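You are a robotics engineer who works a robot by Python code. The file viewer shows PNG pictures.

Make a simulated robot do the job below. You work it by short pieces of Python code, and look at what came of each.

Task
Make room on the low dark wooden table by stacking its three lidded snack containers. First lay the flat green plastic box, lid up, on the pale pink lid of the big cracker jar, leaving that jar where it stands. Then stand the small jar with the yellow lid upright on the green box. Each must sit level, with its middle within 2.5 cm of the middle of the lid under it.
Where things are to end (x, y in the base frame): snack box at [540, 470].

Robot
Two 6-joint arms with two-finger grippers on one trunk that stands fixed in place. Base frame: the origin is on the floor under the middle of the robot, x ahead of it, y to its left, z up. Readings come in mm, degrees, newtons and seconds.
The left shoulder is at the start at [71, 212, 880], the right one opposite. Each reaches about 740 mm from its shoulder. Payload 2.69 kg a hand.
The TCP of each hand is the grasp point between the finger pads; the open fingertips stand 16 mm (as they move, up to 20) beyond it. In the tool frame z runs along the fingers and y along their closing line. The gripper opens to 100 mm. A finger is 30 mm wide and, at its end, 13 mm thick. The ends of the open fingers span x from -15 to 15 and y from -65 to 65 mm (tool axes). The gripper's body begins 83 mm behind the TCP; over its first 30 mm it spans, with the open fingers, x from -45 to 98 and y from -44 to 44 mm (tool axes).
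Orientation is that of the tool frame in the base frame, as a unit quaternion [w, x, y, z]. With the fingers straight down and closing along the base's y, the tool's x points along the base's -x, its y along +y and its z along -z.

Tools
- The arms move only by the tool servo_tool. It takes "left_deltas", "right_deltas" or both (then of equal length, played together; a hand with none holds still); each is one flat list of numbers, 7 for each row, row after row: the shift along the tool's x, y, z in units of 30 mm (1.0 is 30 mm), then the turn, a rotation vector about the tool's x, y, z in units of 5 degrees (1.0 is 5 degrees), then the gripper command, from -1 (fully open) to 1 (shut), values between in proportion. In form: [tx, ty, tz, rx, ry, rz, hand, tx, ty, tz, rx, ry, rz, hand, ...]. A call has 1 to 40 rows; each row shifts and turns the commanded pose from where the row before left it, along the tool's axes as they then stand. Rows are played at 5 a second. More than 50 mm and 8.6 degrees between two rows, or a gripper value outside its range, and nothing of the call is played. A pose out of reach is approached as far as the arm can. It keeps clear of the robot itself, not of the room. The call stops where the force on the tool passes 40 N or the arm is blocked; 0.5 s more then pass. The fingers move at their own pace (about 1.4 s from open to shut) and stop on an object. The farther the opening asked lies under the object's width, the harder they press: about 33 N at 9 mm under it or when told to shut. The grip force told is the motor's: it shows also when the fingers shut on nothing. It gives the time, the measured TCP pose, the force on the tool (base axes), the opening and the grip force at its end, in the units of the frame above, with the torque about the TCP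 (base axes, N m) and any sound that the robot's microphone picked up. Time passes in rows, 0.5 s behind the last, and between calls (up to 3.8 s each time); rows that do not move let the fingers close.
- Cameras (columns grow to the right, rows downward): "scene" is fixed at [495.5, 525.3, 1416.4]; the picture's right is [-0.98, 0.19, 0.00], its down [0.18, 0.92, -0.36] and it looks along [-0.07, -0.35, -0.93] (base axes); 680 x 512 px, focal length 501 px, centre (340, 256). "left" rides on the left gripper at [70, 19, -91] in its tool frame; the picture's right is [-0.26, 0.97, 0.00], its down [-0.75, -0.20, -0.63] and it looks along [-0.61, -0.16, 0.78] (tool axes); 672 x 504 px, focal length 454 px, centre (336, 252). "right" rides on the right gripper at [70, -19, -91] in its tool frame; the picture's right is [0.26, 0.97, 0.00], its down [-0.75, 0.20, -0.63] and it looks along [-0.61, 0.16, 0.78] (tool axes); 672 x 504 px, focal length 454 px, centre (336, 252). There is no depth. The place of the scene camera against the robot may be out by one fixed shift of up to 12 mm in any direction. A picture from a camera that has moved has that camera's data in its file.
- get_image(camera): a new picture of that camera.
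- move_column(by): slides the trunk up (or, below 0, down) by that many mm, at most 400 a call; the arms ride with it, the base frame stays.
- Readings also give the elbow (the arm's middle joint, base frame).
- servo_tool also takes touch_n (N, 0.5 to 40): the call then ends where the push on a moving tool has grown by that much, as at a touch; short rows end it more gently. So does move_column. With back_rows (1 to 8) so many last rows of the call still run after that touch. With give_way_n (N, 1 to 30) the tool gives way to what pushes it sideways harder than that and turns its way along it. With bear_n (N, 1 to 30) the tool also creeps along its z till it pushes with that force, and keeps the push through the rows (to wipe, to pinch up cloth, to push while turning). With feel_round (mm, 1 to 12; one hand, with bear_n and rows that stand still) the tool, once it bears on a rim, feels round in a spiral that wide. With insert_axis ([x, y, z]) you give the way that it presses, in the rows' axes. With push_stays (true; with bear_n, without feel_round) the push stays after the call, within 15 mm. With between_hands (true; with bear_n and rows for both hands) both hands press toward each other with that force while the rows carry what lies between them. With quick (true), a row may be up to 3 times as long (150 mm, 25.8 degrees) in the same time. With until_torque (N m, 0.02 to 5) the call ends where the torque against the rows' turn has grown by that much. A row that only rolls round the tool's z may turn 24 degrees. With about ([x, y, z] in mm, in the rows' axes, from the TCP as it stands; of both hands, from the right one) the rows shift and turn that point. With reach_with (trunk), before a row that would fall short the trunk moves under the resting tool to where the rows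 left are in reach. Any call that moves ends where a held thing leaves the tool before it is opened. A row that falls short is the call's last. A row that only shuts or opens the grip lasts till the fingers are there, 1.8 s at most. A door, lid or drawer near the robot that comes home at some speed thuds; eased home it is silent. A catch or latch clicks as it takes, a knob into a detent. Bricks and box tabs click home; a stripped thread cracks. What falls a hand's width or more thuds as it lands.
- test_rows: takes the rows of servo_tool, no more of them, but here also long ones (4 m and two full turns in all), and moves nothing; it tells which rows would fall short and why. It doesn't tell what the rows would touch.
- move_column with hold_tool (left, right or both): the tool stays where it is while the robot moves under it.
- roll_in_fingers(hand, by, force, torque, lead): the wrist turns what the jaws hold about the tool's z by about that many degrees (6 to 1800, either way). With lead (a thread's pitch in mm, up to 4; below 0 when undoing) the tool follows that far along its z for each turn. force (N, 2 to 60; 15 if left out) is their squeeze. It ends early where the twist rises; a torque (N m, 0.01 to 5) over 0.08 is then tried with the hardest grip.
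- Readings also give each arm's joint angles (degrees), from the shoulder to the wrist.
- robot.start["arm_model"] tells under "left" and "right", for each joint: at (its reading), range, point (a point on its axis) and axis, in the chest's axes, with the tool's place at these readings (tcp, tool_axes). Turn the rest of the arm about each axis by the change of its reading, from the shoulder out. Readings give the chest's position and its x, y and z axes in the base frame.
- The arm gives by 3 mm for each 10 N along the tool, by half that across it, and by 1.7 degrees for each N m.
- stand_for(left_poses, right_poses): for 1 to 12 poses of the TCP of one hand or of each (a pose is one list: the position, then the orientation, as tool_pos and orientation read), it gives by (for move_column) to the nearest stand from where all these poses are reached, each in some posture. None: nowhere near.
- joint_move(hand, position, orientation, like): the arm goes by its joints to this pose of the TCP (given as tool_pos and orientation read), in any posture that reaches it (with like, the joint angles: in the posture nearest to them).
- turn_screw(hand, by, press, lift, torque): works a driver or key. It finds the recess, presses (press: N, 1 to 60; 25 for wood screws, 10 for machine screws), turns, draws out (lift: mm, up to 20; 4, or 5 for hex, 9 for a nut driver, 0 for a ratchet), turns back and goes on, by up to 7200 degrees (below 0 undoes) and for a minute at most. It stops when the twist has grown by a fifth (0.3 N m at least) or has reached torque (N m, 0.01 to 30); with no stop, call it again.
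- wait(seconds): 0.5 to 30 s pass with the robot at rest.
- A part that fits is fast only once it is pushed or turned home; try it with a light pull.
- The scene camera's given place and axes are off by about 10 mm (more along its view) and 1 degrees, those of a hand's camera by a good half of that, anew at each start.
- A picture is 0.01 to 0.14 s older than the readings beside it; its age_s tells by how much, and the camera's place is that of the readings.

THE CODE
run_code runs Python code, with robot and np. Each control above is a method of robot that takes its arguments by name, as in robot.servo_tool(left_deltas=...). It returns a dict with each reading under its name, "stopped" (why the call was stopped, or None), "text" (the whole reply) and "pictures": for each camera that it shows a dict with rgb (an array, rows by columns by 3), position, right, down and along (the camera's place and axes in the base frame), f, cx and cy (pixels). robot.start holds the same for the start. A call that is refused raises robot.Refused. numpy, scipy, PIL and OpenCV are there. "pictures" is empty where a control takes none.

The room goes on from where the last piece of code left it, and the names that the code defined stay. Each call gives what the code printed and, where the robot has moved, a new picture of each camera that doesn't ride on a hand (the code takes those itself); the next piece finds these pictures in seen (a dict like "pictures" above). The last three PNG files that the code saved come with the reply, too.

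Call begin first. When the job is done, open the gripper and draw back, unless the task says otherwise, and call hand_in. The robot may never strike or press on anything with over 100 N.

Request:
begin()

```text
The code runs in /workdir/runs/start0.
time_s: 0.0
left_tool_pos: [276.8, 261.6, 821.2]
left_orientation: [0.001, 0.0, 1.0, 0.0]
left_ft_force: [0.0, -0.1, -0.4]
left_moment: [-0.04, 0.01, -0.01]
left_width: 100.2
left_finger_force: 0.1
left_joint angles: [3.0, 142.3, 0.0, 126.0, -42.4, 64.9, -155.8]
left_elbow: [92.6, 387.5, 1110.8]
right_tool_pos: [522.8, 65.7, 820.7]
right_orientation: [0.0, -0.001, 1.0, 0.0]
right_ft_force: [-0.4, 0.0, 0.1]
right_moment: [-0.02, -0.03, -0.04]
right_width: 100.0
right_finger_force: 0.1
right_joint angles: [105.8, -2.3, 0.0, 12.2, -157.2, 109.7, -151.7]
right_elbow: [343.1, -82.9, 973.4]
trunk travel left (down, up): [-438.0, 502.0]
chest position: [-1.0, 0.6, 878.8]
chest axes: [[1.0, -0.0002, -0.0001], [0.0002, 1.0, -0.0002], [0.0001, 0.0002, 1.0]]
at 0 s; pictures: scene
```

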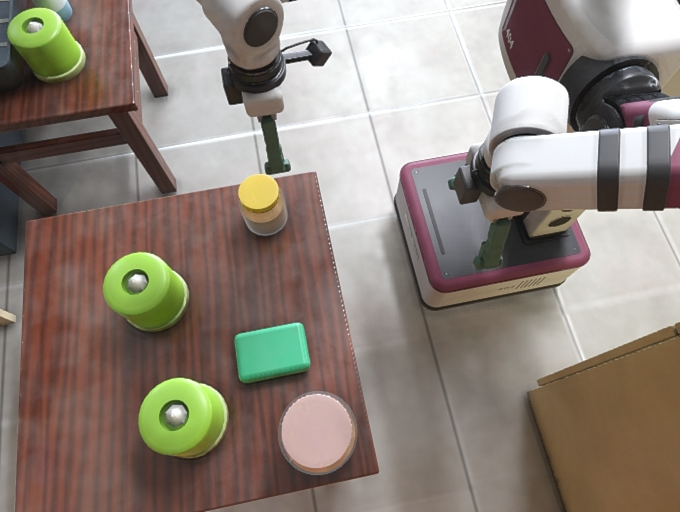

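```python
from PIL import Image
print({k:(v if k not in('pictures','text') else '') for k,v in robot.start.items()})
def save(p,name,scale=1):
    im=Image.fromarray(p['rgb'])
    if scale!=1: im=im.resize((int(im.width*scale),int(im.height*scale)),Image.LANCZOS)
    im.save(name)
P={}
for c in ['scene','left','right']:
    r=robot.get_image(camera=c); p=r['pictures'][c]; P[c]=p
    print(c,{k:v for k,v in p.items() if k!='rgb'})
    save(p,c+'.png',2 if c=='scene' else 1)
```

```text
{'stopped': None, 'text': '', 'time_s': 0.0, 'left_tool_pos': [276.8, 261.6, 821.2], 'left_orientation': [0.001, 0.0, 1.0, 0.0], 'left_ft_force': [0.0, -0.1, -0.4], 'left_moment': [-0.04, 0.01, -0.01], 'left_width': 100.2, 'left_finger_force': 0.1, 'left_joint angles': [3.0, 142.3, 0.0, 126.0, -42.4, 64.9, -155.8], 'left_elbow': [92.6, 387.5, 1110.8], 'right_tool_pos': [522.8, 65.7, 820.7], 'right_orientation': [0.0, -0.001, 1.0, 0.0], 'right_ft_force': [-0.4, 0.0, 0.1], 'right_moment': [-0.02, -0.03, -0.04], 'right_width': 100.0, 'right_finger_force': 0.1, 'right_joint angles': [105.8, -2.3, 0.0, 12.2, -157.2, 109.7, -151.7], 'right_elbow': [343.1, -82.9, 973.4], 'trunk travel left (down, up)': [-438.0, 502.0], 'chest position': [-1.0, 0.6, 878.8], 'chest axes': [[1.0, -0.0002, -0.0001], [0.0002, 1.0, -0.0002], [0.0001, 0.0002, 1.0]], 'pictures': '', 'arm_model': {'left': {'at': [3.03, 142.25, 0.0, 125.99, -42.38, 64.94, -155.77], 'range': [[-66.0, 170.0], [-23.0, 147.0], [0.0, 0.0], [2.0, 144.0], [-164.0, 164.0], [-115.0, 115.0], [-172.0, 172.0]], 'point': [[69.9, 147.9, 0.1], [70.9, 212.1, 0.1], [68.2, 264.9, 68.3], [89.6, 387.8, 228.8], [167.3, 373.1, 215.3], [276.1, 261.7, 147.6], [276.1, 261.6, 92.6]], 'axis': [[0.0, -0.9553, -0.2957], [0.9986, -0.0156, 0.0506], [0.0, 0.0, 0.0], [0.0433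, 0.7905, -0.611], [-0.8259, 0.3724, 0.4233], [0.4109, 0.9117, -0.0003], [-0.0001, 0.0004, 1.0]], 'slides': [False, False, False, False, False, False, False], 'tcp': [276.1, 261.6, -57.4], 'tool_axes': [[-1.0, 0.0005, -0.0001], [0.0005, 1.0, -0.0004], [0.0001, -0.0004, -1.0]]}, 'right': {'at': [105.8, -2.29, 0.0, 12.16, -157.17, 109.67, -151.74], 'range': [[-66.0, 170.0], [-23.0, 147.0], [0.0, 0.0], [2.0, 144.0], [-164.0, 164.0], [-115.0, 115.0], [-172.0, 172.0]], 'point': [[69.9, -148.2, 0.0], [88.1, -205.3, 23.1], [166.4, -171.2, 35.8], [341.6, -84.0, 90.7], [416.6, -55.8, 92.2], [522.4, 65.6, 146.1], [522.5, 65.7, 91.1]], 'axis': [[0.0, -0.9554, 0.2954], [0.2724, -0.2842, -0.9193], [0.0, 0.0, 0.0], [0.3209, -0.8739, 0.3653], [0.8294, 0.4455, 0.3371], [-0.4732, 0.881, 0.0], [0.0004, 0.0002, -1.0]], 'slides': [False, False, False, False, False, False, False], 'tcp': [522.5, 65.7, -58.9], 'tool_axes': [[-1.0, 0.0004, -0.0004], [0.0004, 1.0, 0.0002], [0.0004, 0.0002, -1.0]]}}}
scene {'position': array([ 495.5,  525.3, 1416.4]), 'right': array([-0.9819,  0.1894,  0.    ]), 'down': array([ 0.1769,  0.9167, -0.3582]), 'along': array([-0.0679, -0.3517, -0.9336]), 'f': 501.3, 'cx': 340.0, 'cy': 256.0, 'age_s': 0.027}
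left {'position': array([207.6, 280.5, 912.6]), 'right': array([ 0.2591,  0.9659, -0.0017]), 'down': array([ 0.7501, -0.2001,  0.6302]), 'along': array([ 0.6084, -0.1645, -0.7764]), 'f': 454.0, 'cx': 336.0, 'cy': 252.0, 'age_s': 0.037}
right {'position': array([453. ,  48.9, 912. ]), 'right': array([-0.2569,  0.9664,  0.0015]), 'down': array([0.7502, 0.1985, 0.6307]), 'along': array([ 0.6092,  0.1631, -0.7761]), 'f': 454.0, 'cx': 336.0, 'cy': 252.0, 'age_s': 0.017}
at 0 s; pictures: scene.png, left.png, right.png
```

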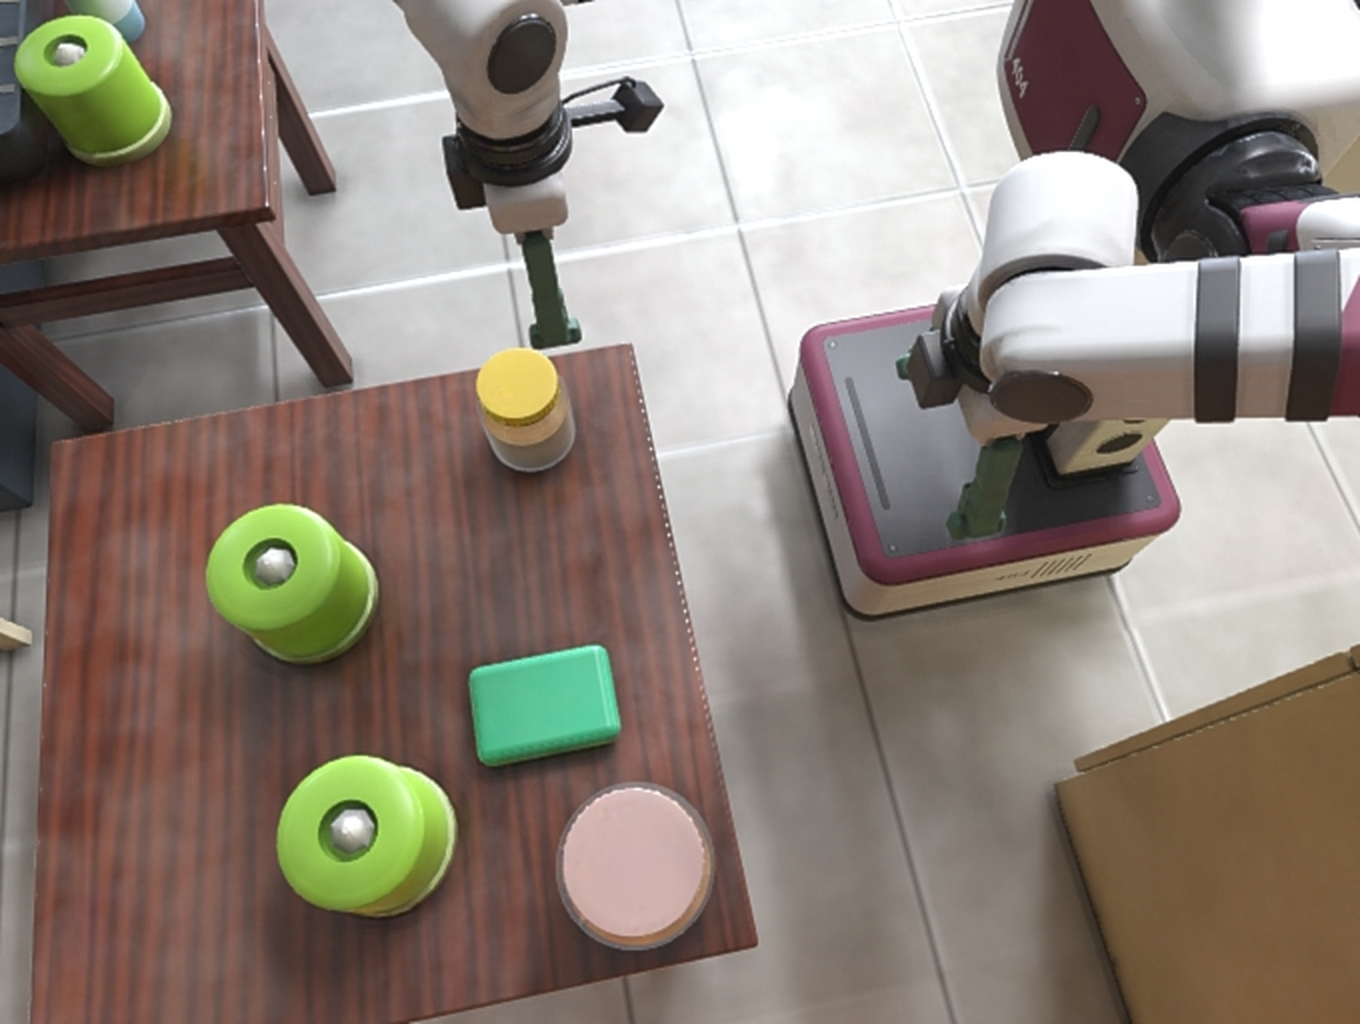

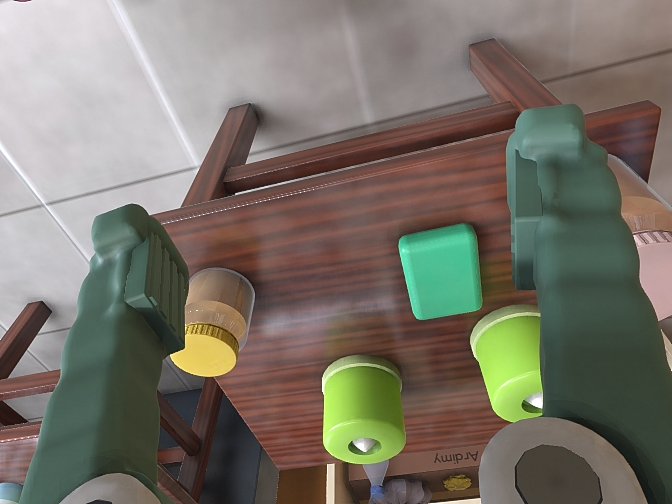

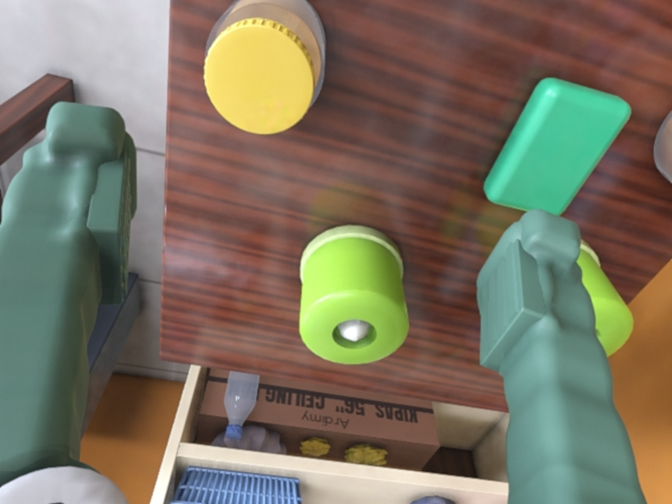

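```python
def ray(p,u,v):
    d=np.array(p['along'])+np.array(p['right'])*(u-p['cx'])/p['f']+np.array(p['down'])*(v-p['cy'])/p['f']
    return np.array(p['position'],float),d/np.linalg.norm(d)
def tri(*obs):
    A=np.zeros((3,3));b=np.zeros(3);R=[]
    for p,u,v in obs:
        o,d=ray(p,u,v);M=np.eye(3)-np.outer(d,d);A+=M;b+=M@o;R.append((o,M))
    x=np.linalg.solve(A,b)
    return x.round(1),[round(float(np.linalg.norm(M@(x-o))),1) for o,M in R]
def onz(p,u,v,z):
    o,d=ray(p,u,v);return (o+d*(z-o[2])/d[2]).round(1)
def proj(p,x):
    d=np.array(x,float)-p['position'];z=d@p['along']
    return np.array([p['cx']+p['f']*(d@p['right'])/z,p['cy']+p['f']*(d@p['down'])/z])
S,L,Rr=P['scene'],P['left'],P['right']
print('yellow',tri((S,259,192.5),(L,203,355),(Rr,259,77)))
print('green knob1',tri((S,137,283),(L,364,446),(Rr,352,330)))
print('box',tri((S,272,350),(L,441,274),(Rr,558,150)))
print('table corner',tri((S,378.5,473),(L,660,106)))
print('table corner far',tri((S,26,221),(Rr,160,360)))
def crop(p,box,name,s=4):
    im=Image.fromarray(p['rgb']).crop(box); im.resize((im.width*s,im.height*s),Image.LANCZOS).save(name)
crop(S,(210,300,400,490),'c1.png',5)
crop(S,(210,150,330,260),'c2.png',6)
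crop(L,(380,150,672,350),'c3.png',4)
```

```text
yellow (array([566.8,  33.7, 579.6]), [20.1, 10.3, 10.9])
green knob1 (array([802.8, 170.6, 584.2]), [23.3, 13.2, 10.8])
box (array([594.3, 320.6, 493.6]), [16.8, 14.3, 3.1])
table corner (array([449. , 564. , 464.7]), [17.9, 17.9])
table corner far (array([1066.7,  -53.1,  464.7]), [17.0, 17.0])
at 0 s; pictures: c1.png, c2.png, c3.png
```

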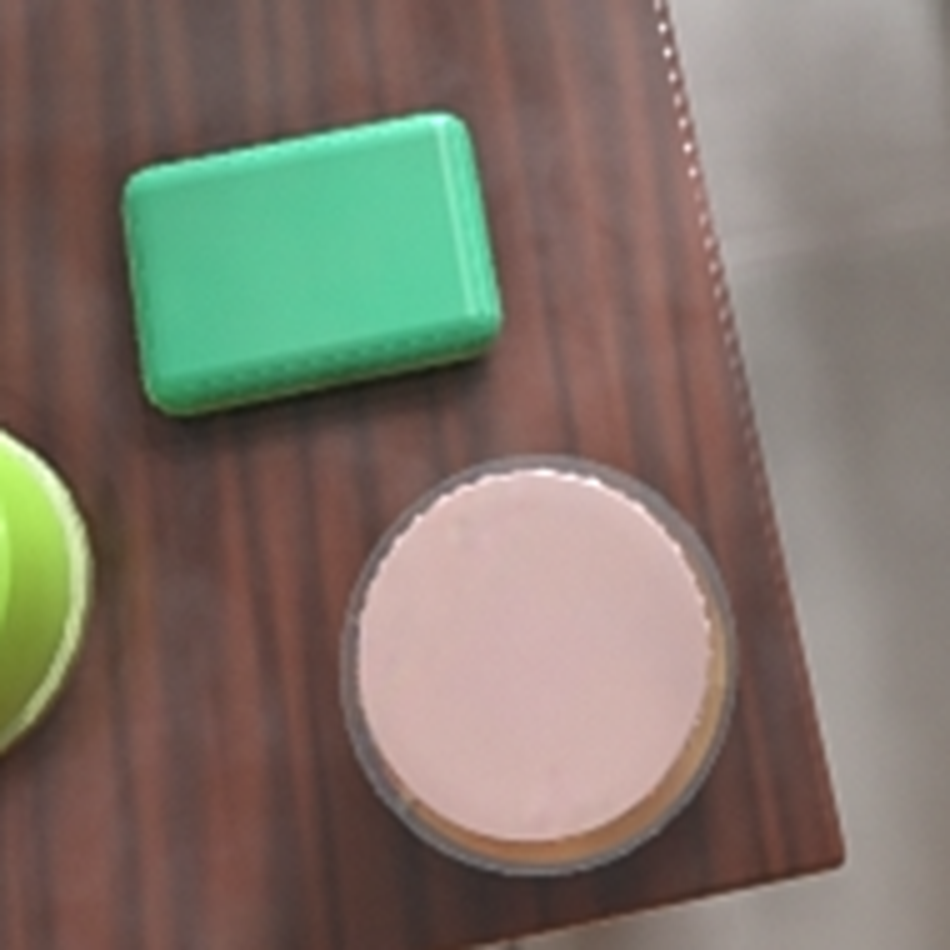

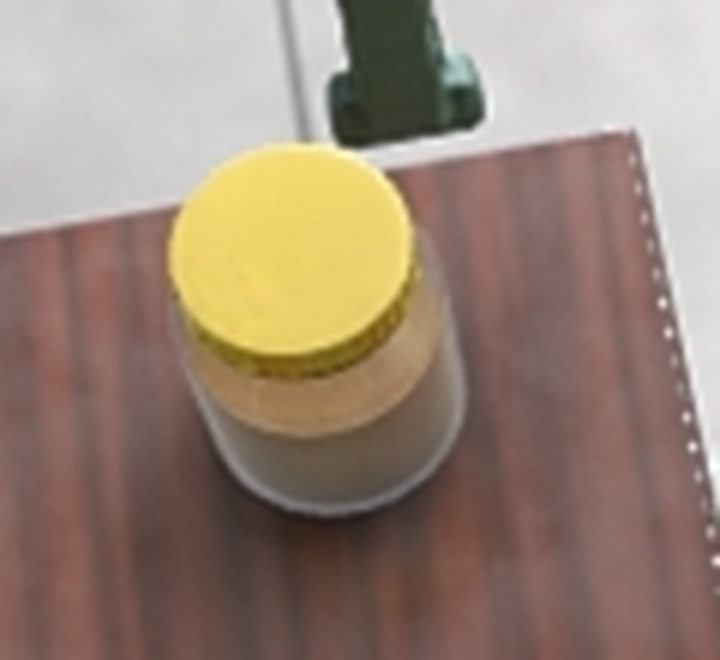

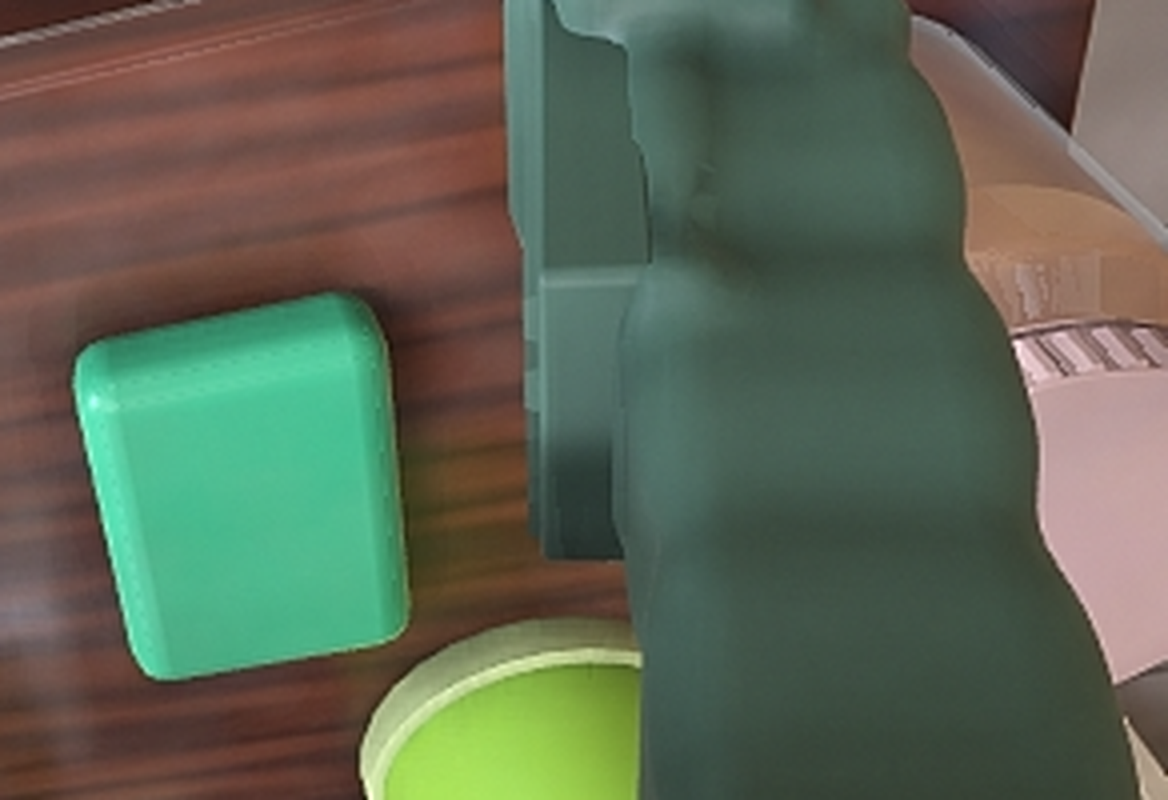

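```python
from scipy.spatial.transform import Rotation as Rot
state={'r':robot.start}
grip={'left':-1.0,'right':-1.0}
def q2R(q): return Rot.from_quat([q[1],q[2],q[3],q[0]])
def R2q(R):
    q=R.as_quat(); return [q[3],q[0],q[1],q[2]]
DOWN=q2R([0,0,1,0])
def Rdown(yaw=0,pitch=0,roll=0):
    return Rot.from_euler('z',yaw,degrees=True)*Rot.from_euler('y',pitch,degrees=True)*Rot.from_euler('x',roll,degrees=True)*DOWN
def pose(h):
    r=state['r']; return np.array(r[h+'_tool_pos'],float),q2R(r[h+'_orientation'])
def mkrows(h,pos,R=None,g=None,step=25,astep=5,start=None):
    p0,R0=start if start else pose(h)
    if R is None: R=R0
    if g is None: g=grip[h]
    pos=np.array(pos,float)
    rv=(R0.inv()*R).as_rotvec()
    n=max(1,int(np.ceil(max(np.linalg.norm(pos-p0)/step,np.degrees(np.linalg.norm(rv))/astep))))
    rows=[];Rc=R0
    for i in range(n):
        d=Rc.inv().apply((pos-p0)/n)
        rows+=list(d/30)+list(np.degrees(rv/n)/5)+[g]
        Rc=Rc*Rot.from_rotvec(rv/n)
    return [float(x) for x in rows]
def show(r,h):
    p,R=pose(h)
    print(h,'pos',p,'ypr',(R*DOWN.inv()).as_euler('ZYX',degrees=True).round(1),'F',r[h+'_ft_force'],'M',r[h+'_moment'],'w',r[h+'_width'],'gf',r[h+'_finger_force'],'stop',r['stopped'],'t',r['time_s'])
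    for line in r['text'].split('\n'):
        if any(w in line.lower() for w in ['sound','short','heard','thud','click']): print('   !!',line)
def go(h,pos,R=None,g=None,step=25,astep=5,hold=0,**kw):
    rows=mkrows(h,pos,R,g,step,astep)
    if g is not None: grip[h]=g
    rows+=[0,0,0,0,0,0,grip[h]]*hold
    while rows:
        part,rows=rows[:280],rows[280:]
        r=robot.servo_tool(**{h+'_deltas':part},**kw); state['r']=r
        if r['stopped']: break
    show(r,h); return r
def test(h,pos,R=None):
    print(robot.test_rows(**{h+'_deltas':mkrows(h,pos,R,step=45,astep=8)})['text'])
views=[]
def snap(c,name=None,scale=1):
    r=robot.get_image(camera=c); p=r['pictures'][c]
    if c!='scene': p['tool']=pose(c)
    p['cam']=c
    views.append(p)
    if name: save(p,name,scale)
    return p
for c in ['left','right']:
    P[c]['tool']=pose(c);P[c]['cam']=c;views.append(P[c])
test('left',[430,340,800],Rdown(0))
test('right',[380,-200,830],Rdown(0))
```

```text
left hand would fall short: row 2, 3, 4 (row 2: joint 2 at its end (1 is at the shoulder); short by 21.0 mm and 0.0 degrees; the last pose is in reach with the trunk moved by 200.0 mm; with reach_with the robot looks for a place from which the rows are in reach)
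right hand would fall short: row 1, 2, 3, 4, 5, 6, 7 (row 1: joint 5 at its end (1 is at the shoulder); short by 38.0 mm and 0.0 degrees; the last pose is in reach with the trunk moved by 350.0 mm; with reach_with the robot looks for a place from which the rows are in reach)
at 0 s; pictures: scene
```

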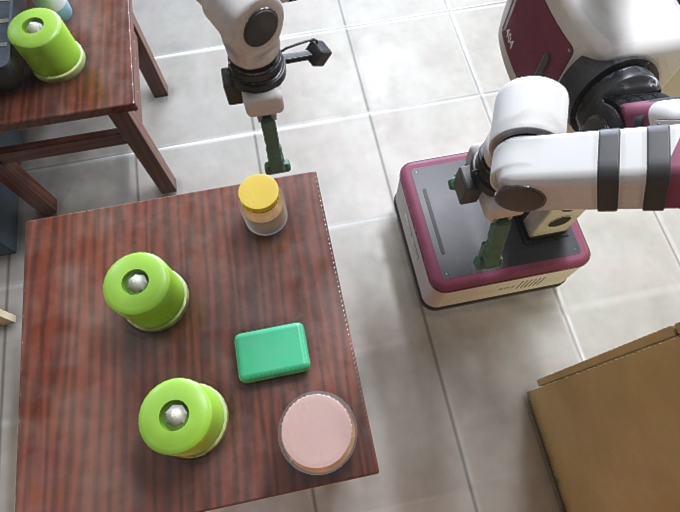

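```python
from scipy.optimize import least_squares
AM=robot.start['arm_model']
def fk(h,q,chest):
    m=AM[h];R=Rot.identity();t=np.zeros(3);pts=[]
    for i in range(7):
        pt=np.array(m['point'][i]);pts.append(R.apply(pt)+t+chest)
        if i==2: continue
        Ri=Rot.from_rotvec(np.array(m['axis'][i])/np.linalg.norm(m['axis'][i])*np.radians(q[i]-m['at'][i]))
        ti=pt-Ri.apply(pt)
        t=R.apply(ti)+t;R=R*Ri
    T=Rot.from_matrix(np.array(m['tool_axes']).T)
    return R.apply(m['tcp'])+t+chest,R*T,np.array(pts)
idx=[0,1,3,4,5,6]
def ik(h,pos,R,cz,q0):
    ch=np.array([-1,0.6,cz]);rg=np.array(AM[h]['range'])[idx]
    def full(x):
        q=np.zeros(7);q[idx]=x;return q
    def f(x):
        p,Rr,_=fk(h,full(x),ch);return np.r_[p-pos,200*(Rr.inv()*R).as_rotvec()]
    s=least_squares(f,np.clip(np.array(q0)[idx],rg[:,0]+.01,rg[:,1]-.01),bounds=(rg[:,0],rg[:,1]),max_nfev=60)
    q=full(s.x);return q,np.linalg.norm(s.fun),float(np.min(np.minimum(s.x-rg[:,0],rg[:,1]-s.x)))
rng=np.random.default_rng(0)
def iks(h,pos,R,cz,n=14):
    rg=np.array(AM[h]['range']);out=[]
    for k in range(n):
        q,e,m=ik(h,np.array(pos,float),R,cz,rng.uniform(rg[:,0],rg[:,1]))
        if e<1 and not any(np.abs(q-o[0]).max()<2 for o in out): out.append((q,m))
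    return out
ql=robot.start['left_joint angles']
for cz in [879,980,1080]:
  print('cz',cz)
  for pos in [(430,340,800),(594,320,700),(594,320,480),(540,470,640),(540,470,800),(567,34,540),(567,34,800)]:
    q,e,m=ik('left',np.array(pos,float),Rdown(0),cz,ql)
    print(pos,q.round(0),round(e,1),round(m),fk('left',q,np.array([-1,.6,cz]))[2][3].round(0))
```

```text
cz 879
(430, 340, 800) [ -21.  147.    0.  101.  -37.   52. -172.] 48.7 0 [ 155.  376. 1100.]
(594, 320, 700) [ -37.  147.    0.  104.  -36.   15. -172.] 173.3 0 [ 190.  384. 1073.]
(594, 320, 480) [ -60.  147.    0.  107.  -45.  -10. -172.] 257.4 0 [ 226.  401. 1019.]
(540, 470, 640) [ -53.  147.    0.   91.  -45.   15. -172.] 136.1 0 [ 218.  395. 1036.]
(540, 470, 800) [ -35.  147.    0.   83.  -42.   41. -172.] 122.7 0 [ 185.  383. 1078.]
(567, 34, 540) [ -41.  147.    0.  133.  -36.  -12. -172.] 334.9 0 [ 198.  387. 1064.]
(567, 34, 800) [ -11.  147.    0.  129.  -16.   15. -172.] 262.6 0 [ 128.  372. 1112.]
cz 980
(430, 340, 800) [ -36.  147.    0.  107.  -41.   31. -172.] 55.3 0 [ 189.  384. 1176.]
(594, 320, 700) [ -48.  147.    0.  107.  -41.    2. -172.] 202.5 0 [ 210.  392. 1150.]
(594, 320, 480) [ -66.  147.    0.  107.  -47.  -14. -172.] 318.1 0 [ 231.  406. 1104.]
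(540, 470, 640) [ -65.  147.    0.   93.  -48.   -0. -172.] 170.2 0 [ 230.  405. 1108.]
(540, 470, 800) [ -46.  147.    0.   89.  -44.   24. -172.] 125.8 0 [ 207.  390. 1154.]
(567, 34, 540) [ -52.  147.    0.  131.  -42.  -18. -172.] 384.5 0 [ 216.  394. 1141.]
(567, 34, 800) [ -22.  147.    0.  132.  -24.    3. -172.] 280.3 0 [ 157.  376. 1200.]
cz 1080
(430, 340, 800) [ -52.  147.    0.  110.  -45.   10. -172.] 83.8 0 [ 216.  394. 1241.]
(594, 320, 700) [ -58.  147.    0.  107.  -45.   -8. -172.] 247.3 0 [ 224.  399. 1225.]
(594, 320, 480) [  40.   18.    0.   15. -164.   41. -172.] 125.9 0 [287. 276. 892.]
(540, 470, 640) [  33.   36.    0.   46. -160.   73. -172.] 103.5 0 [251. 362. 905.]
(540, 470, 800) [ -58.  147.    0.   92.  -46.    8. -172.] 147.4 0 [ 224.  399. 1225.]
(567, 34, 540) [ -60.  147.    0.  129.  -47.  -23. -172.] 442.9 0 [ 226.  401. 1219.]
(567, 34, 800) [ -34.  147.    0.  134.  -32.   -7. -172.] 311.0 0 [ 185.  382. 1279.]
at 0 s; pictures: none, as the robot has not moved
```

```python
np.set_printoptions(suppress=True,linewidth=160)
for cz in [879,1000]:
  print('cz',cz)
  for pos in [(430,340,800),(594,320,700),(594,320,480),(540,470,640),(540,470,800),(567,34,540),(567,34,800)]:
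    print(pos)
    for q,m in iks('left',pos,Rdown(0),cz):
        print('    ',q.round(0),round(m),fk('left',q,np.array([-1,.6,cz]))[2][3].round(0))
```

```text
cz 879
(430, 340, 800)
(594, 320, 700)
     [  71.   24.    0.   42.   21. -113.    2.] 2 [366. 261. 835.]
     [  73.   36.    0.   27. -157.  105.  167.] 5 [356. 312. 868.]
(594, 320, 480)
(540, 470, 640)
     [  65.   50.    0.   15. -152.   92.  148.] 12 [317. 381. 860.]
     [  60.   39.    0.   38.   28. -104.  -14.] 11 [330. 345. 813.]
(540, 470, 800)
(567, 34, 540)
(567, 34, 800)
     [  94.    8.    0.   25. -161.  115. -162.] 0 [369. 149. 929.]
cz 1000
(430, 340, 800)
(594, 320, 700)
     [ 66.  19.   0.  24.  18. -91.  -2.] 22 [361. 247. 928.]
(594, 320, 480)
(540, 470, 640)
(540, 470, 800)
     [  62.   41.    0.   40.   28. -109.  -13.] 6 [332. 349. 951.]
     [  67.   52.    0.   19. -152.   99.  149.] 12 [315. 385. 993.]
(567, 34, 540)
(567, 34, 800)
     [  74.  -10.    0.   46.    9. -114.   30.] 1 [341.  95. 934.]
at 0 s; pictures: none, as the robot has not moved
```

```python
qn=[60,20,0,40,18,-80,0]
for pitch in [-15,-25]:
 for cz in [780,879]:
  print('pitch',pitch,'cz',cz)
  for pos in [(480,320,720),(594,320,700),(594,320,480),(540,470,640),(540,470,780),(567,34,540),(567,34,760),(550,250,760)]:
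    q,e,m=ik('left',np.array(pos,float),Rdown(0,pitch),cz,qn)
    print('   ',pos,q.round(0),round(e,1),round(m),fk('left',q,np.array([-1,.6,cz]))[2][3].round(0))
for pos,pt in [((400,-250,800),-30),((400,-250,800),-45),((350,-300,750),-20),((450,-200,850),-45)]:
    print(pos,pt)
    for q,m in iks('right',pos,Rdown(0,pt),879):
        print('    ',q.round(0),round(m),fk('right',q,np.array([-1,.6,879]))[2][3].round(0))
```

```text
pitch -15 cz 780
    (480, 320, 720) [ 102.   33.    0.    2.   20. -114.  -11.] 107.1 0 [353. 256. 904.]
    (594, 320, 700) [  76.   29.    0.   52.   25. -115.    4.] 26.8 0 [367. 275. 770.]
    (594, 320, 480) [ 46.  20.   0.  66.  19. -96.   5.] 0.0 19 [307. 277. 616.]
    (540, 470, 640) [  51.   50.    0.   74.   47. -113.    2.] 0.0 2 [287. 400. 708.]
    (540, 470, 780) [  90.   49.    0.   29.   25. -115.  -18.] 13.7 0 [333. 343. 868.]
    (567, 34, 540) [  57.  -18.    0.   66.  -11. -106.   24.] 0.0 5 [298.  83. 640.]
    (567, 34, 760) [ 102.   -4.    0.   30.   16. -115.   32.] 29.9 0 [344.  83. 853.]
    (550, 250, 760) [ 108.   23.    0.    2.   18. -108.    1.] 61.5 0 [351. 197. 922.]
pitch -15 cz 879
    (480, 320, 720) [  31.   50.    0.  122.   64. -115.   39.] 32.3 0 [228. 417. 743.]
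    (594, 320, 700) [  55.   25.    0.   75.   25. -114.   10.] 0.0 1 [335. 291. 766.]
    (594, 320, 480) [ 45.  16.   0.  45.  16. -74.   1.] 0.0 39 [305. 259. 706.]
    (540, 470, 640) [  40.   45.    0.   72.   42. -101.   -1.] 0.0 14 [267. 391. 755.]
    (540, 470, 780) [  56.   52.    0.   72.   48. -115.    1.] 7.6 0 [294. 402. 831.]
    (567, 34, 540) [ 50. -19.   0.  54. -14. -88.  25.] 0.0 4 [279.  87. 712.]
    (567, 34, 760) [  76.  -12.    0.   59.   -1. -115.   29.] 24.8 0 [337.  84. 817.]
    (550, 250, 760) [  48.   29.    0.  101.   43. -115.   26.] 65.4 0 [311. 317. 743.]
pitch -25 cz 780
    (480, 320, 720) [  42.   61.    0.  126.   75. -115.   48.] 20.9 0 [242. 441. 713.]
    (594, 320, 700) [  59.   32.    0.   85.   33. -115.   15.] 16.6 0 [338. 316. 698.]
    (594, 320, 480) [ 38.  19.   0.  79.  18. -90.   7.] 0.0 25 [278. 284. 586.]
    (540, 470, 640) [  40.   56.    0.   87.   54. -102.    9.] 0.0 13 [248. 429. 692.]
    (540, 470, 780) [  62.   60.    0.   78.   56. -115.    7.] 11.5 0 [283. 420. 776.]
    (567, 34, 540) [ 50. -23.   0.  75. -21. -99.  20.] 0.0 0 [269.  70. 615.]
    (567, 34, 760) [  88.   -9.    0.   56.    0. -115.   31.] 41.5 0 [347.  80. 779.]
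    (550, 250, 760) [  54.   43.    0.  112.   60. -115.   39.] 65.1 0 [311. 367. 700.]
pitch -25 cz 879
    (480, 320, 720) [  29.   45.    0.  127.   53. -115.   37.] 14.7 0 [226. 402. 721.]
    (594, 320, 700) [  48.   26.    0.   88.   25. -109.   13.] 0.0 6 [313. 303. 736.]
    (594, 320, 480) [ 35.  15.   0.  60.  14. -70.   3.] 0.0 38 [268. 267. 670.]
    (540, 470, 640) [ 31.  48.   0.  85.  47. -91.   5.] 0.0 24 [228. 413. 738.]
    (540, 470, 780) [  46.   58.    0.   86.   56. -107.    9.] 0.0 8 [260. 429. 815.]
    (567, 34, 540) [ 41. -23.   0.  64. -24. -80.  22.] 0.2 0 [247.  78. 688.]
    (567, 34, 760) [  65.  -18.    0.   78.  -15. -115.   23.] 8.6 0 [311.  72. 771.]
    (550, 250, 760) [  46.   24.    0.  108.   32. -115.   23.] 44.9 0 [305. 299. 723.]
(400, -250, 800) -30
(400, -250, 800) -45
(350, -300, 750) -20
     [  27.   79.    0.  128.  -96.  102. -134.] 13 [ 164. -486.  852.]
     [ -12.  136.    0.  126.  -70.   37. -144.] 11 [ 122. -413. 1079.]
(450, -200, 850) -45
at 0 s; pictures: none, as the robot has not moved
```

```python
for pitch in [-20,-25]:
 for cz in [930,980]:
  print('pitch',pitch,'cz',cz)
  for pos,yaw in [((480,320,720),0),((594,320,700),0),((594,320,480),0),((540,470,640),0),((540,470,780),0),((567,34,540),-25),((567,34,760),-25),((550,250,760),0)]:
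    q,e,m=ik('left',np.array(pos,float),Rdown(yaw,pitch),cz,qn)
    print('   ',pos,q.round(0),round(e,1),round(m),fk('left',q,np.array([-1,.6,cz]))[2][3].round(0))
for pos,yw,pt in [((450,-300,800),-15,-30),((480,-300,760),-15,-30),((450,-350,800),-20,-45),((450,-300,820),0,0)]:
    print(pos,pt)
    for q,m in iks('right',pos,Rdown(yw,pt),980):
        print('    ',q.round(0),round(m),fk('right',q,np.array([-1,.6,980]))[2][3].round(0))
```

```text
pitch -20 cz 930
    (480, 320, 720) [  26.   37.    0.  121.   44. -115.   28.] 17.5 0 [220. 373. 739.]
    (594, 320, 700) [  47.   23.    0.   80.   22. -105.    9.] 0.0 10 [309. 292. 776.]
    (594, 320, 480) [ 44.  14.   0.  33.  16. -57.  -1.] 0.0 31 [302. 251. 752.]
    (540, 470, 640) [ 33.  43.   0.  74.  41. -89.  -1.] 0.0 26 [242. 390. 775.]
    (540, 470, 780) [  44.   53.    0.   81.   51. -107.    6.] 0.0 8 [265. 415. 843.]
    (567, 34, 540) [ 43. -17.   0.  54.  -7. -76.  -3.] 0.0 6 [264. 103. 738.]
    (567, 34, 760) [  61.  -14.    0.   79.   -0. -115.    2.] 2.2 0 [314.  97. 803.]
    (550, 250, 760) [  45.   16.    0.   99.   18. -115.   16.] 35.3 0 [304. 260. 756.]
pitch -20 cz 980
    (480, 320, 720) [  24.   26.    0.  115.   28. -115.   18.] 3.0 0 [217. 326. 756.]
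    (594, 320, 700) [ 43.  21.   0.  75.  19. -97.   7.] 0.0 18 [297. 284. 806.]
    (594, 320, 480) [ 47.  12.   0.  15.  17. -40.  -4.] 17.9 13 [313. 239. 813.]
    (540, 470, 640) [ 31.  39.   0.  67.  38. -82.  -5.] 0.0 33 [242. 376. 809.]
    (540, 470, 780) [  39.   50.    0.   81.   48. -101.    4.] 0.0 14 [254. 410. 865.]
    (567, 34, 540) [ 45. -16.   0.  39.  -6. -62.  -1.] 0.0 7 [272. 107. 794.]
    (567, 34, 760) [  54.  -16.    0.   77.   -4. -108.   -1.] 0.0 7 [296.  95. 829.]
    (550, 250, 760) [  41.   12.    0.   97.   12. -115.   14.] 10.4 0 [291. 243. 788.]
pitch -25 cz 930
    (480, 320, 720) [  25.   34.    0.  123.   37. -115.   27.] 7.9 0 [217. 360. 727.]
    (594, 320, 700) [  43.   23.    0.   85.   22. -102.   10.] 0.0 13 [297. 296. 761.]
    (594, 320, 480) [ 38.  14.   0.  43.  15. -56.  -0.] 0.0 37 [279. 256. 729.]
    (540, 470, 640) [ 28.  44.   0.  80.  42. -84.   1.] 0.0 31 [223. 399. 766.]
    (540, 470, 780) [  39.   55.    0.   87.   54. -101.    9.] 0.0 14 [245. 428. 836.]
    (567, 34, 540) [ 38. -18.   0.  60.  -9. -72.  -5.] 0.0 5 [248. 103. 725.]
    (567, 34, 760) [  57.  -15.    0.   85.   -2. -113.   -0.] 0.0 2 [304.  95. 789.]
    (550, 250, 760) [  42.   15.    0.  104.   15. -115.   16.] 24.2 0 [296. 256. 746.]
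pitch -25 cz 980
    (480, 320, 720) [  21.   25.    0.  119.   25. -111.   18.] 0.0 4 [204. 325. 748.]
    (594, 320, 700) [ 39.  20.   0.  81.  19. -94.   8.] 0.0 21 [283. 288. 792.]
    (594, 320, 480) [ 46.  12.   0.  15.  18. -35.  -6.] 10.2 13 [309. 240. 808.]
    (540, 470, 640) [ 27.  39.   0.  72.  39. -77.  -3.] 0.0 38 [223. 383. 800.]
    (540, 470, 780) [ 34.  52.   0.  87.  50. -95.   7.] 0.0 20 [235. 421. 858.]
    (567, 34, 540) [ 39. -17.   0.  46.  -8. -59.  -4.] 0.0 6 [254. 108. 777.]
    (567, 34, 760) [  51.  -17.    0.   83.   -6. -105.   -3.] 0.0 6 [285.  93. 816.]
    (550, 250, 760) [  39.   11.    0.  102.   10. -115.   13.] 0.0 0 [283. 242. 780.]
(450, -300, 800) -30
     [  30.   52.    0.  119. -134.  112. -138.] 3 [ 219. -424.  846.]
(480, -300, 760) -30
     [  27.   44.    0.  112. -144.  106. -146.] 9 [ 219. -400.  814.]
(450, -350, 800) -45
     [  17.   65.    0.  126. -139.   92. -128.] 18 [ 157. -467.  873.]
     [  17.   25.    0.  138.    6. -113.   32.] 2 [ 185. -326.  739.]
(450, -300, 820) 0
at 0 s; pictures: none, as the robot has not moved
```

```python
print(onz(S,136,110,470),onz(S,530,393,400),onz(S,530,393,0))
r=robot.move_column(by=60);state['r']=r;print(r['text'])
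for pos,yw,pt in [((480,-320,800),-15,-35),((500,-320,800),-15,-35),((520,-320,820),-15,-35)]:
    print(pos,pt)
    for q,m in iks('right',pos,Rdown(yw,pt),939,n=25):
        print('    ',q.round(0),round(m),fk('right',q,np.array([-1,.6,939]))[2][3].round(0))
```

```text
[ 815.2 -268.7  470. ] [109.5 496.3 400. ] [-42.4 484.9   0. ]
time_s: 1.3
left_tool_pos: [276.1, 261.8, 882.2]
left_orientation: [0.001, 0.0, 1.0, -0.001]
left_ft_force: [0.3, 0.2, 0.3]
left_moment: [0.01, -0.01, -0.02]
left_width: 100.2
left_finger_force: 0.1
left_joint angles: [2.9, 142.3, 0.0, 126.0, -42.4, 64.8, -155.8]
left_elbow: [89.9, 386.9, 1169.4]
right_tool_pos: [523.2, 66.6, 879.8]
right_orientation: [-0.001, -0.001, 1.0, 0.0]
right_ft_force: [-0.2, 0.1, 0.3]
right_moment: [-0.01, 0.05, 0.01]
right_width: 100.0
right_finger_force: 0.1
right_joint angles: [105.7, -2.3, 0.0, 12.3, -157.2, 109.8, -151.7]
right_elbow: [341.2, -82.1, 1027.8]
trunk travel left (down, up): [-498.0, 442.0]
chest position: [-0.4, 0.1, 939.6]
chest axes: [[1.0, 0.0, -0.0005], [0.0, 1.0, -0.0004], [0.0005, 0.0004, 1.0]]
(480, -320, 800) -35
     [  35.   56.    0.  114. -132.  108. -140.] 7 [ 229. -434.  836.]
(500, -320, 800) -35
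     [  37.   53.    0.  110. -136.  108. -144.] 7 [ 242. -422.  831.]
(520, -320, 820) -35
     [  42.   51.    0.  104. -138.  109. -147.] 6 [ 262. -412.  841.]
at 1 s; pictures: scene
```

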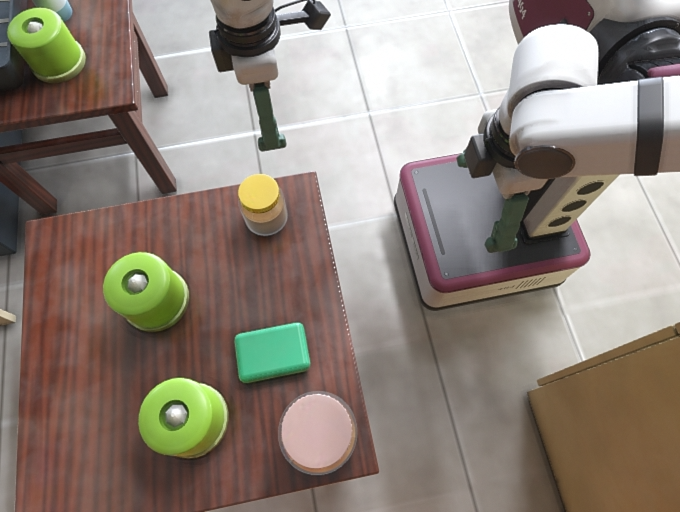

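```python
snap('right');snap('left')
r=robot.joint_move(hand='right',position=[500,-320,810],orientation=R2q(Rdown(-15,-35)),like=[37,53,0,110,-136,108,-144]);state['r']=r;show(r,'right');print(r['right_joint angles'])
for pos,yw,pt in [((540,380,800),0,-30),((560,380,820),0,-35),((560,350,800),0,-35),((600,350,820),0,-30)]:
    q,e,m=ik('left',np.array(pos,float),Rdown(yw,pt),939,qn);print(pos,q.round(0),round(e,1),round(m))
```

```text
right pos [ 500.3 -320.9  810.4] ypr [-14.8 -35.5  -0.1] F [-0.3, -0.6, 0.3] M [0.02, -0.01, -0.02] w 100.0 gf 0.1 stop None t 4.2
[38.1, 53.9, 0.0, 109.9, -134.9, 108.4, -143.8]
(540, 380, 800) [  38.   46.    0.  107.   46. -108.   23.] 0.0 7
(560, 380, 820) [  40.   45.    0.  105.   44. -105.   21.] 0.0 10
(560, 350, 800) [  39.   38.    0.  108.   36. -107.   21.] 0.0 8
(600, 350, 820) [  52.   34.    0.   89.   33. -109.   14.] 0.0 6
at 4 s; pictures: scene
```

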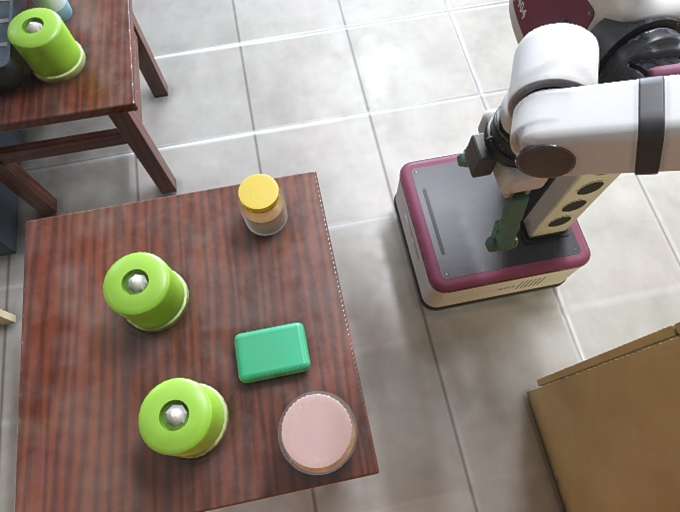

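```python
S0=seen['scene']
r=robot.joint_move(hand='left',position=[560,380,820],orientation=R2q(Rdown(0,-35)),like=[40,45,0,105,44,-105,21]);state['r']=r;show(r,'left');print(r['left_joint angles'],r['chest position'])
snap('left','l.png');
```

```text
left pos [560.  378.6 820. ] ypr [  0.2 -34.9   0. ] F [0.5, -0.3, 0.0] M [0.0, 0.0, 0.0] w 100.2 gf 0.0 stop None t 8.5
[39.6, 45.6, 0.0, 105.4, 43.9, -104.5, 21.7] [-0.6, -0.2, 939.6]
at 8 s; pictures: scene, l.png
```

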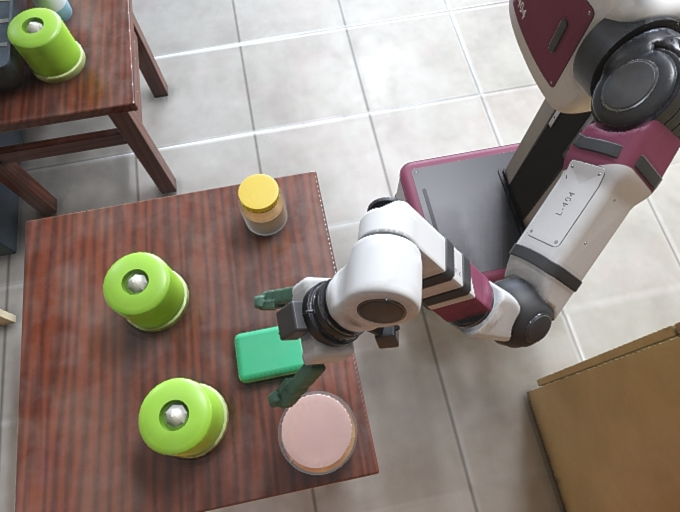

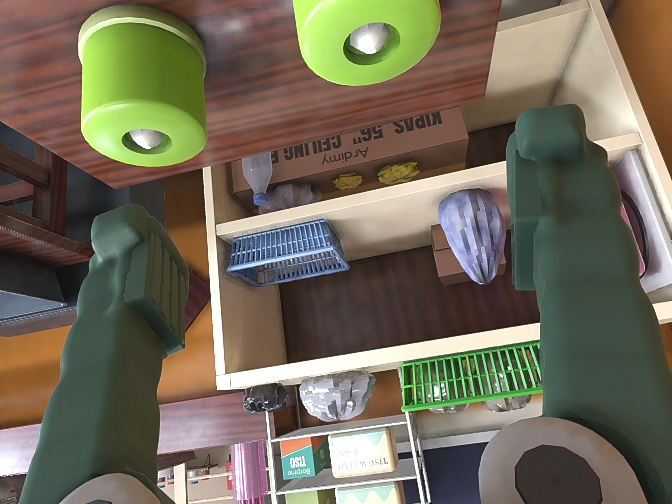

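```python
def chk(pos,yw,pt,cz=None,h='left'):
    cz=cz or state['r']['chest position'][2]
    q,e,m=ik(h,np.array(pos,float),Rdown(yw,pt),cz,state['r'][h+'_joint angles']);print(pos,yw,pt,cz,q.round(0),round(e,1),round(m))
for cz in [939,1040,1100]:
  for a in [((450,320,700),0,-15),((450,400,730),20,-15),((420,400,700),20,-20),((500,460,760),10,-5),((520,330,650),0,-5),((450,250,650),30,-15),((430,150,680),-20,-15)]:
    chk(*a,cz=cz)
```

```text
(450, 320, 700) 0 -15 939 [  20.   38.    0.  124.   47. -115.   30.] 21.6 0
(450, 400, 730) 20 -15 939 [  23.   51.    0.  118.   53. -115.   47.] 6.0 0
(420, 400, 700) 20 -20 939 [  12.   50.    0.  127.   45. -110.   48.] 0.0 5
(500, 460, 760) 10 -5 939 [  40.   52.    0.   83.   52. -115.   17.] 18.3 0
(520, 330, 650) 0 -5 939 [  38.   23.    0.   84.   25. -115.    9.] 4.3 0
(450, 250, 650) 30 -15 939 [  23.   -5.    0.  110.  -18. -115.   28.] 21.7 0
(430, 150, 680) -20 -15 939 [  23.  -23.    0.  117.  -24. -115.  -23.] 34.5 0
(450, 320, 700) 0 -15 1040 [  16.   19.    0.  110.   19. -109.   11.] 0.0 6
(450, 400, 730) 20 -15 1040 [  16.   35.    0.  108.   31. -107.   33.] 0.0 8
(420, 400, 700) 20 -20 1040 [  6.  32.   0. 114.  25. -99.  32.] 0.0 16
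(500, 460, 760) 10 -5 1040 [  36.   42.    0.   74.   39. -108.   10.] 0.0 7
(520, 330, 650) 0 -5 1040 [ 34.  18.   0.  69.  18. -97.   4.] 0.0 18
(450, 250, 650) 30 -15 1040 [  17.   -4.    0.   98.  -12. -101.   32.] 0.0 14
(430, 150, 680) -20 -15 1040 [  16.  -19.    0.  107.  -15. -107.  -19.] 0.0 4
(450, 320, 700) 0 -15 1100 [ 13.  15.   0. 100.  14. -97.   6.] 0.0 18
(450, 400, 730) 20 -15 1100 [ 13.  29.   0.  99.  23. -97.  27.] 0.0 18
(420, 400, 700) 20 -20 1100 [  4.  26.   0. 104.  18. -88.  26.] 0.0 27
(500, 460, 760) 10 -5 1100 [ 34.  37.   0.  66.  34. -98.   5.] 0.0 17
(520, 330, 650) 0 -5 1100 [ 35.  15.   0.  53.  16. -82.   0.] 0.0 33
(450, 250, 650) 30 -15 1100 [ 14.  -4.   0.  86. -12. -87.  34.] 0.0 19
(430, 150, 680) -20 -15 1100 [ 11. -17.   0.  97. -13. -94. -18.] 0.0 6
at 8 s; pictures: none, as the robot has not moved
```

```python
r=robot.move_column(by=140);state['r']=r;show(r,'left')
go('left',[500,400,850],Rdown(10,-30))
go('left',[400,400,760],Rdown(15,-15),hold=2); A1=snap('left','a1.png',1.5)
go('left',[440,310,680],Rdown(10,-8),hold=2); A2=snap('left','a2.png',1.5)
go('left',[430,160,700],Rdown(-15,-10),hold=2); A3=snap('left','a3.png',1.5)
print(state['r']['left_joint angles'],state['r']['chest position'])
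```

```text
left pos [560.3 381.4 959.6] ypr [  0.2 -34.9   0.2] F [0.1, 0.2, 0.5] M [0.02, 0.03, 0.0] w 100.2 gf 0.1 stop None t 10.6
left pos [499.4 398.1 849.6] ypr [ 10.  -30.1  -0.4] F [0.0, -0.3, -0.3] M [0.04, 0.03, 0.02] w 100.2 gf 0.0 stop None t 12.2
left pos [400.1 398.9 761.6] ypr [ 14.8 -15.2  -0. ] F [0.6, 0.3, -0.1] M [0.0, 0.03, 0.01] w 100.2 gf 0.1 stop None t 14.0
left pos [439.1 309.8 678.4] ypr [10.2 -7.8  0.1] F [-0.7, 0.1, -1.1] M [0.02, 0.03, 0.02] w 100.2 gf 0.0 stop None t 15.8
left pos [433.2 194.5 696.6] ypr [-9.3 -9.5  0.2] F [-0.5, 0.3, -0.3] M [-0.05, -0.01, -0.01] w 100.2 gf 0.1 stop None t 17.5
   !! left hand out of reach, approached as far as the arm can: row 6 (row 6: the arm would meet the robot's body; short by 12.0 mm and 2.0 degrees)
[16.4, -9.5, 0.0, 101.7, -8.5, -107.7, -6.1] [0.7, -0.4, 1080.6]
at 17 s; pictures: scene, a1.png, a2.png, a3.png
```

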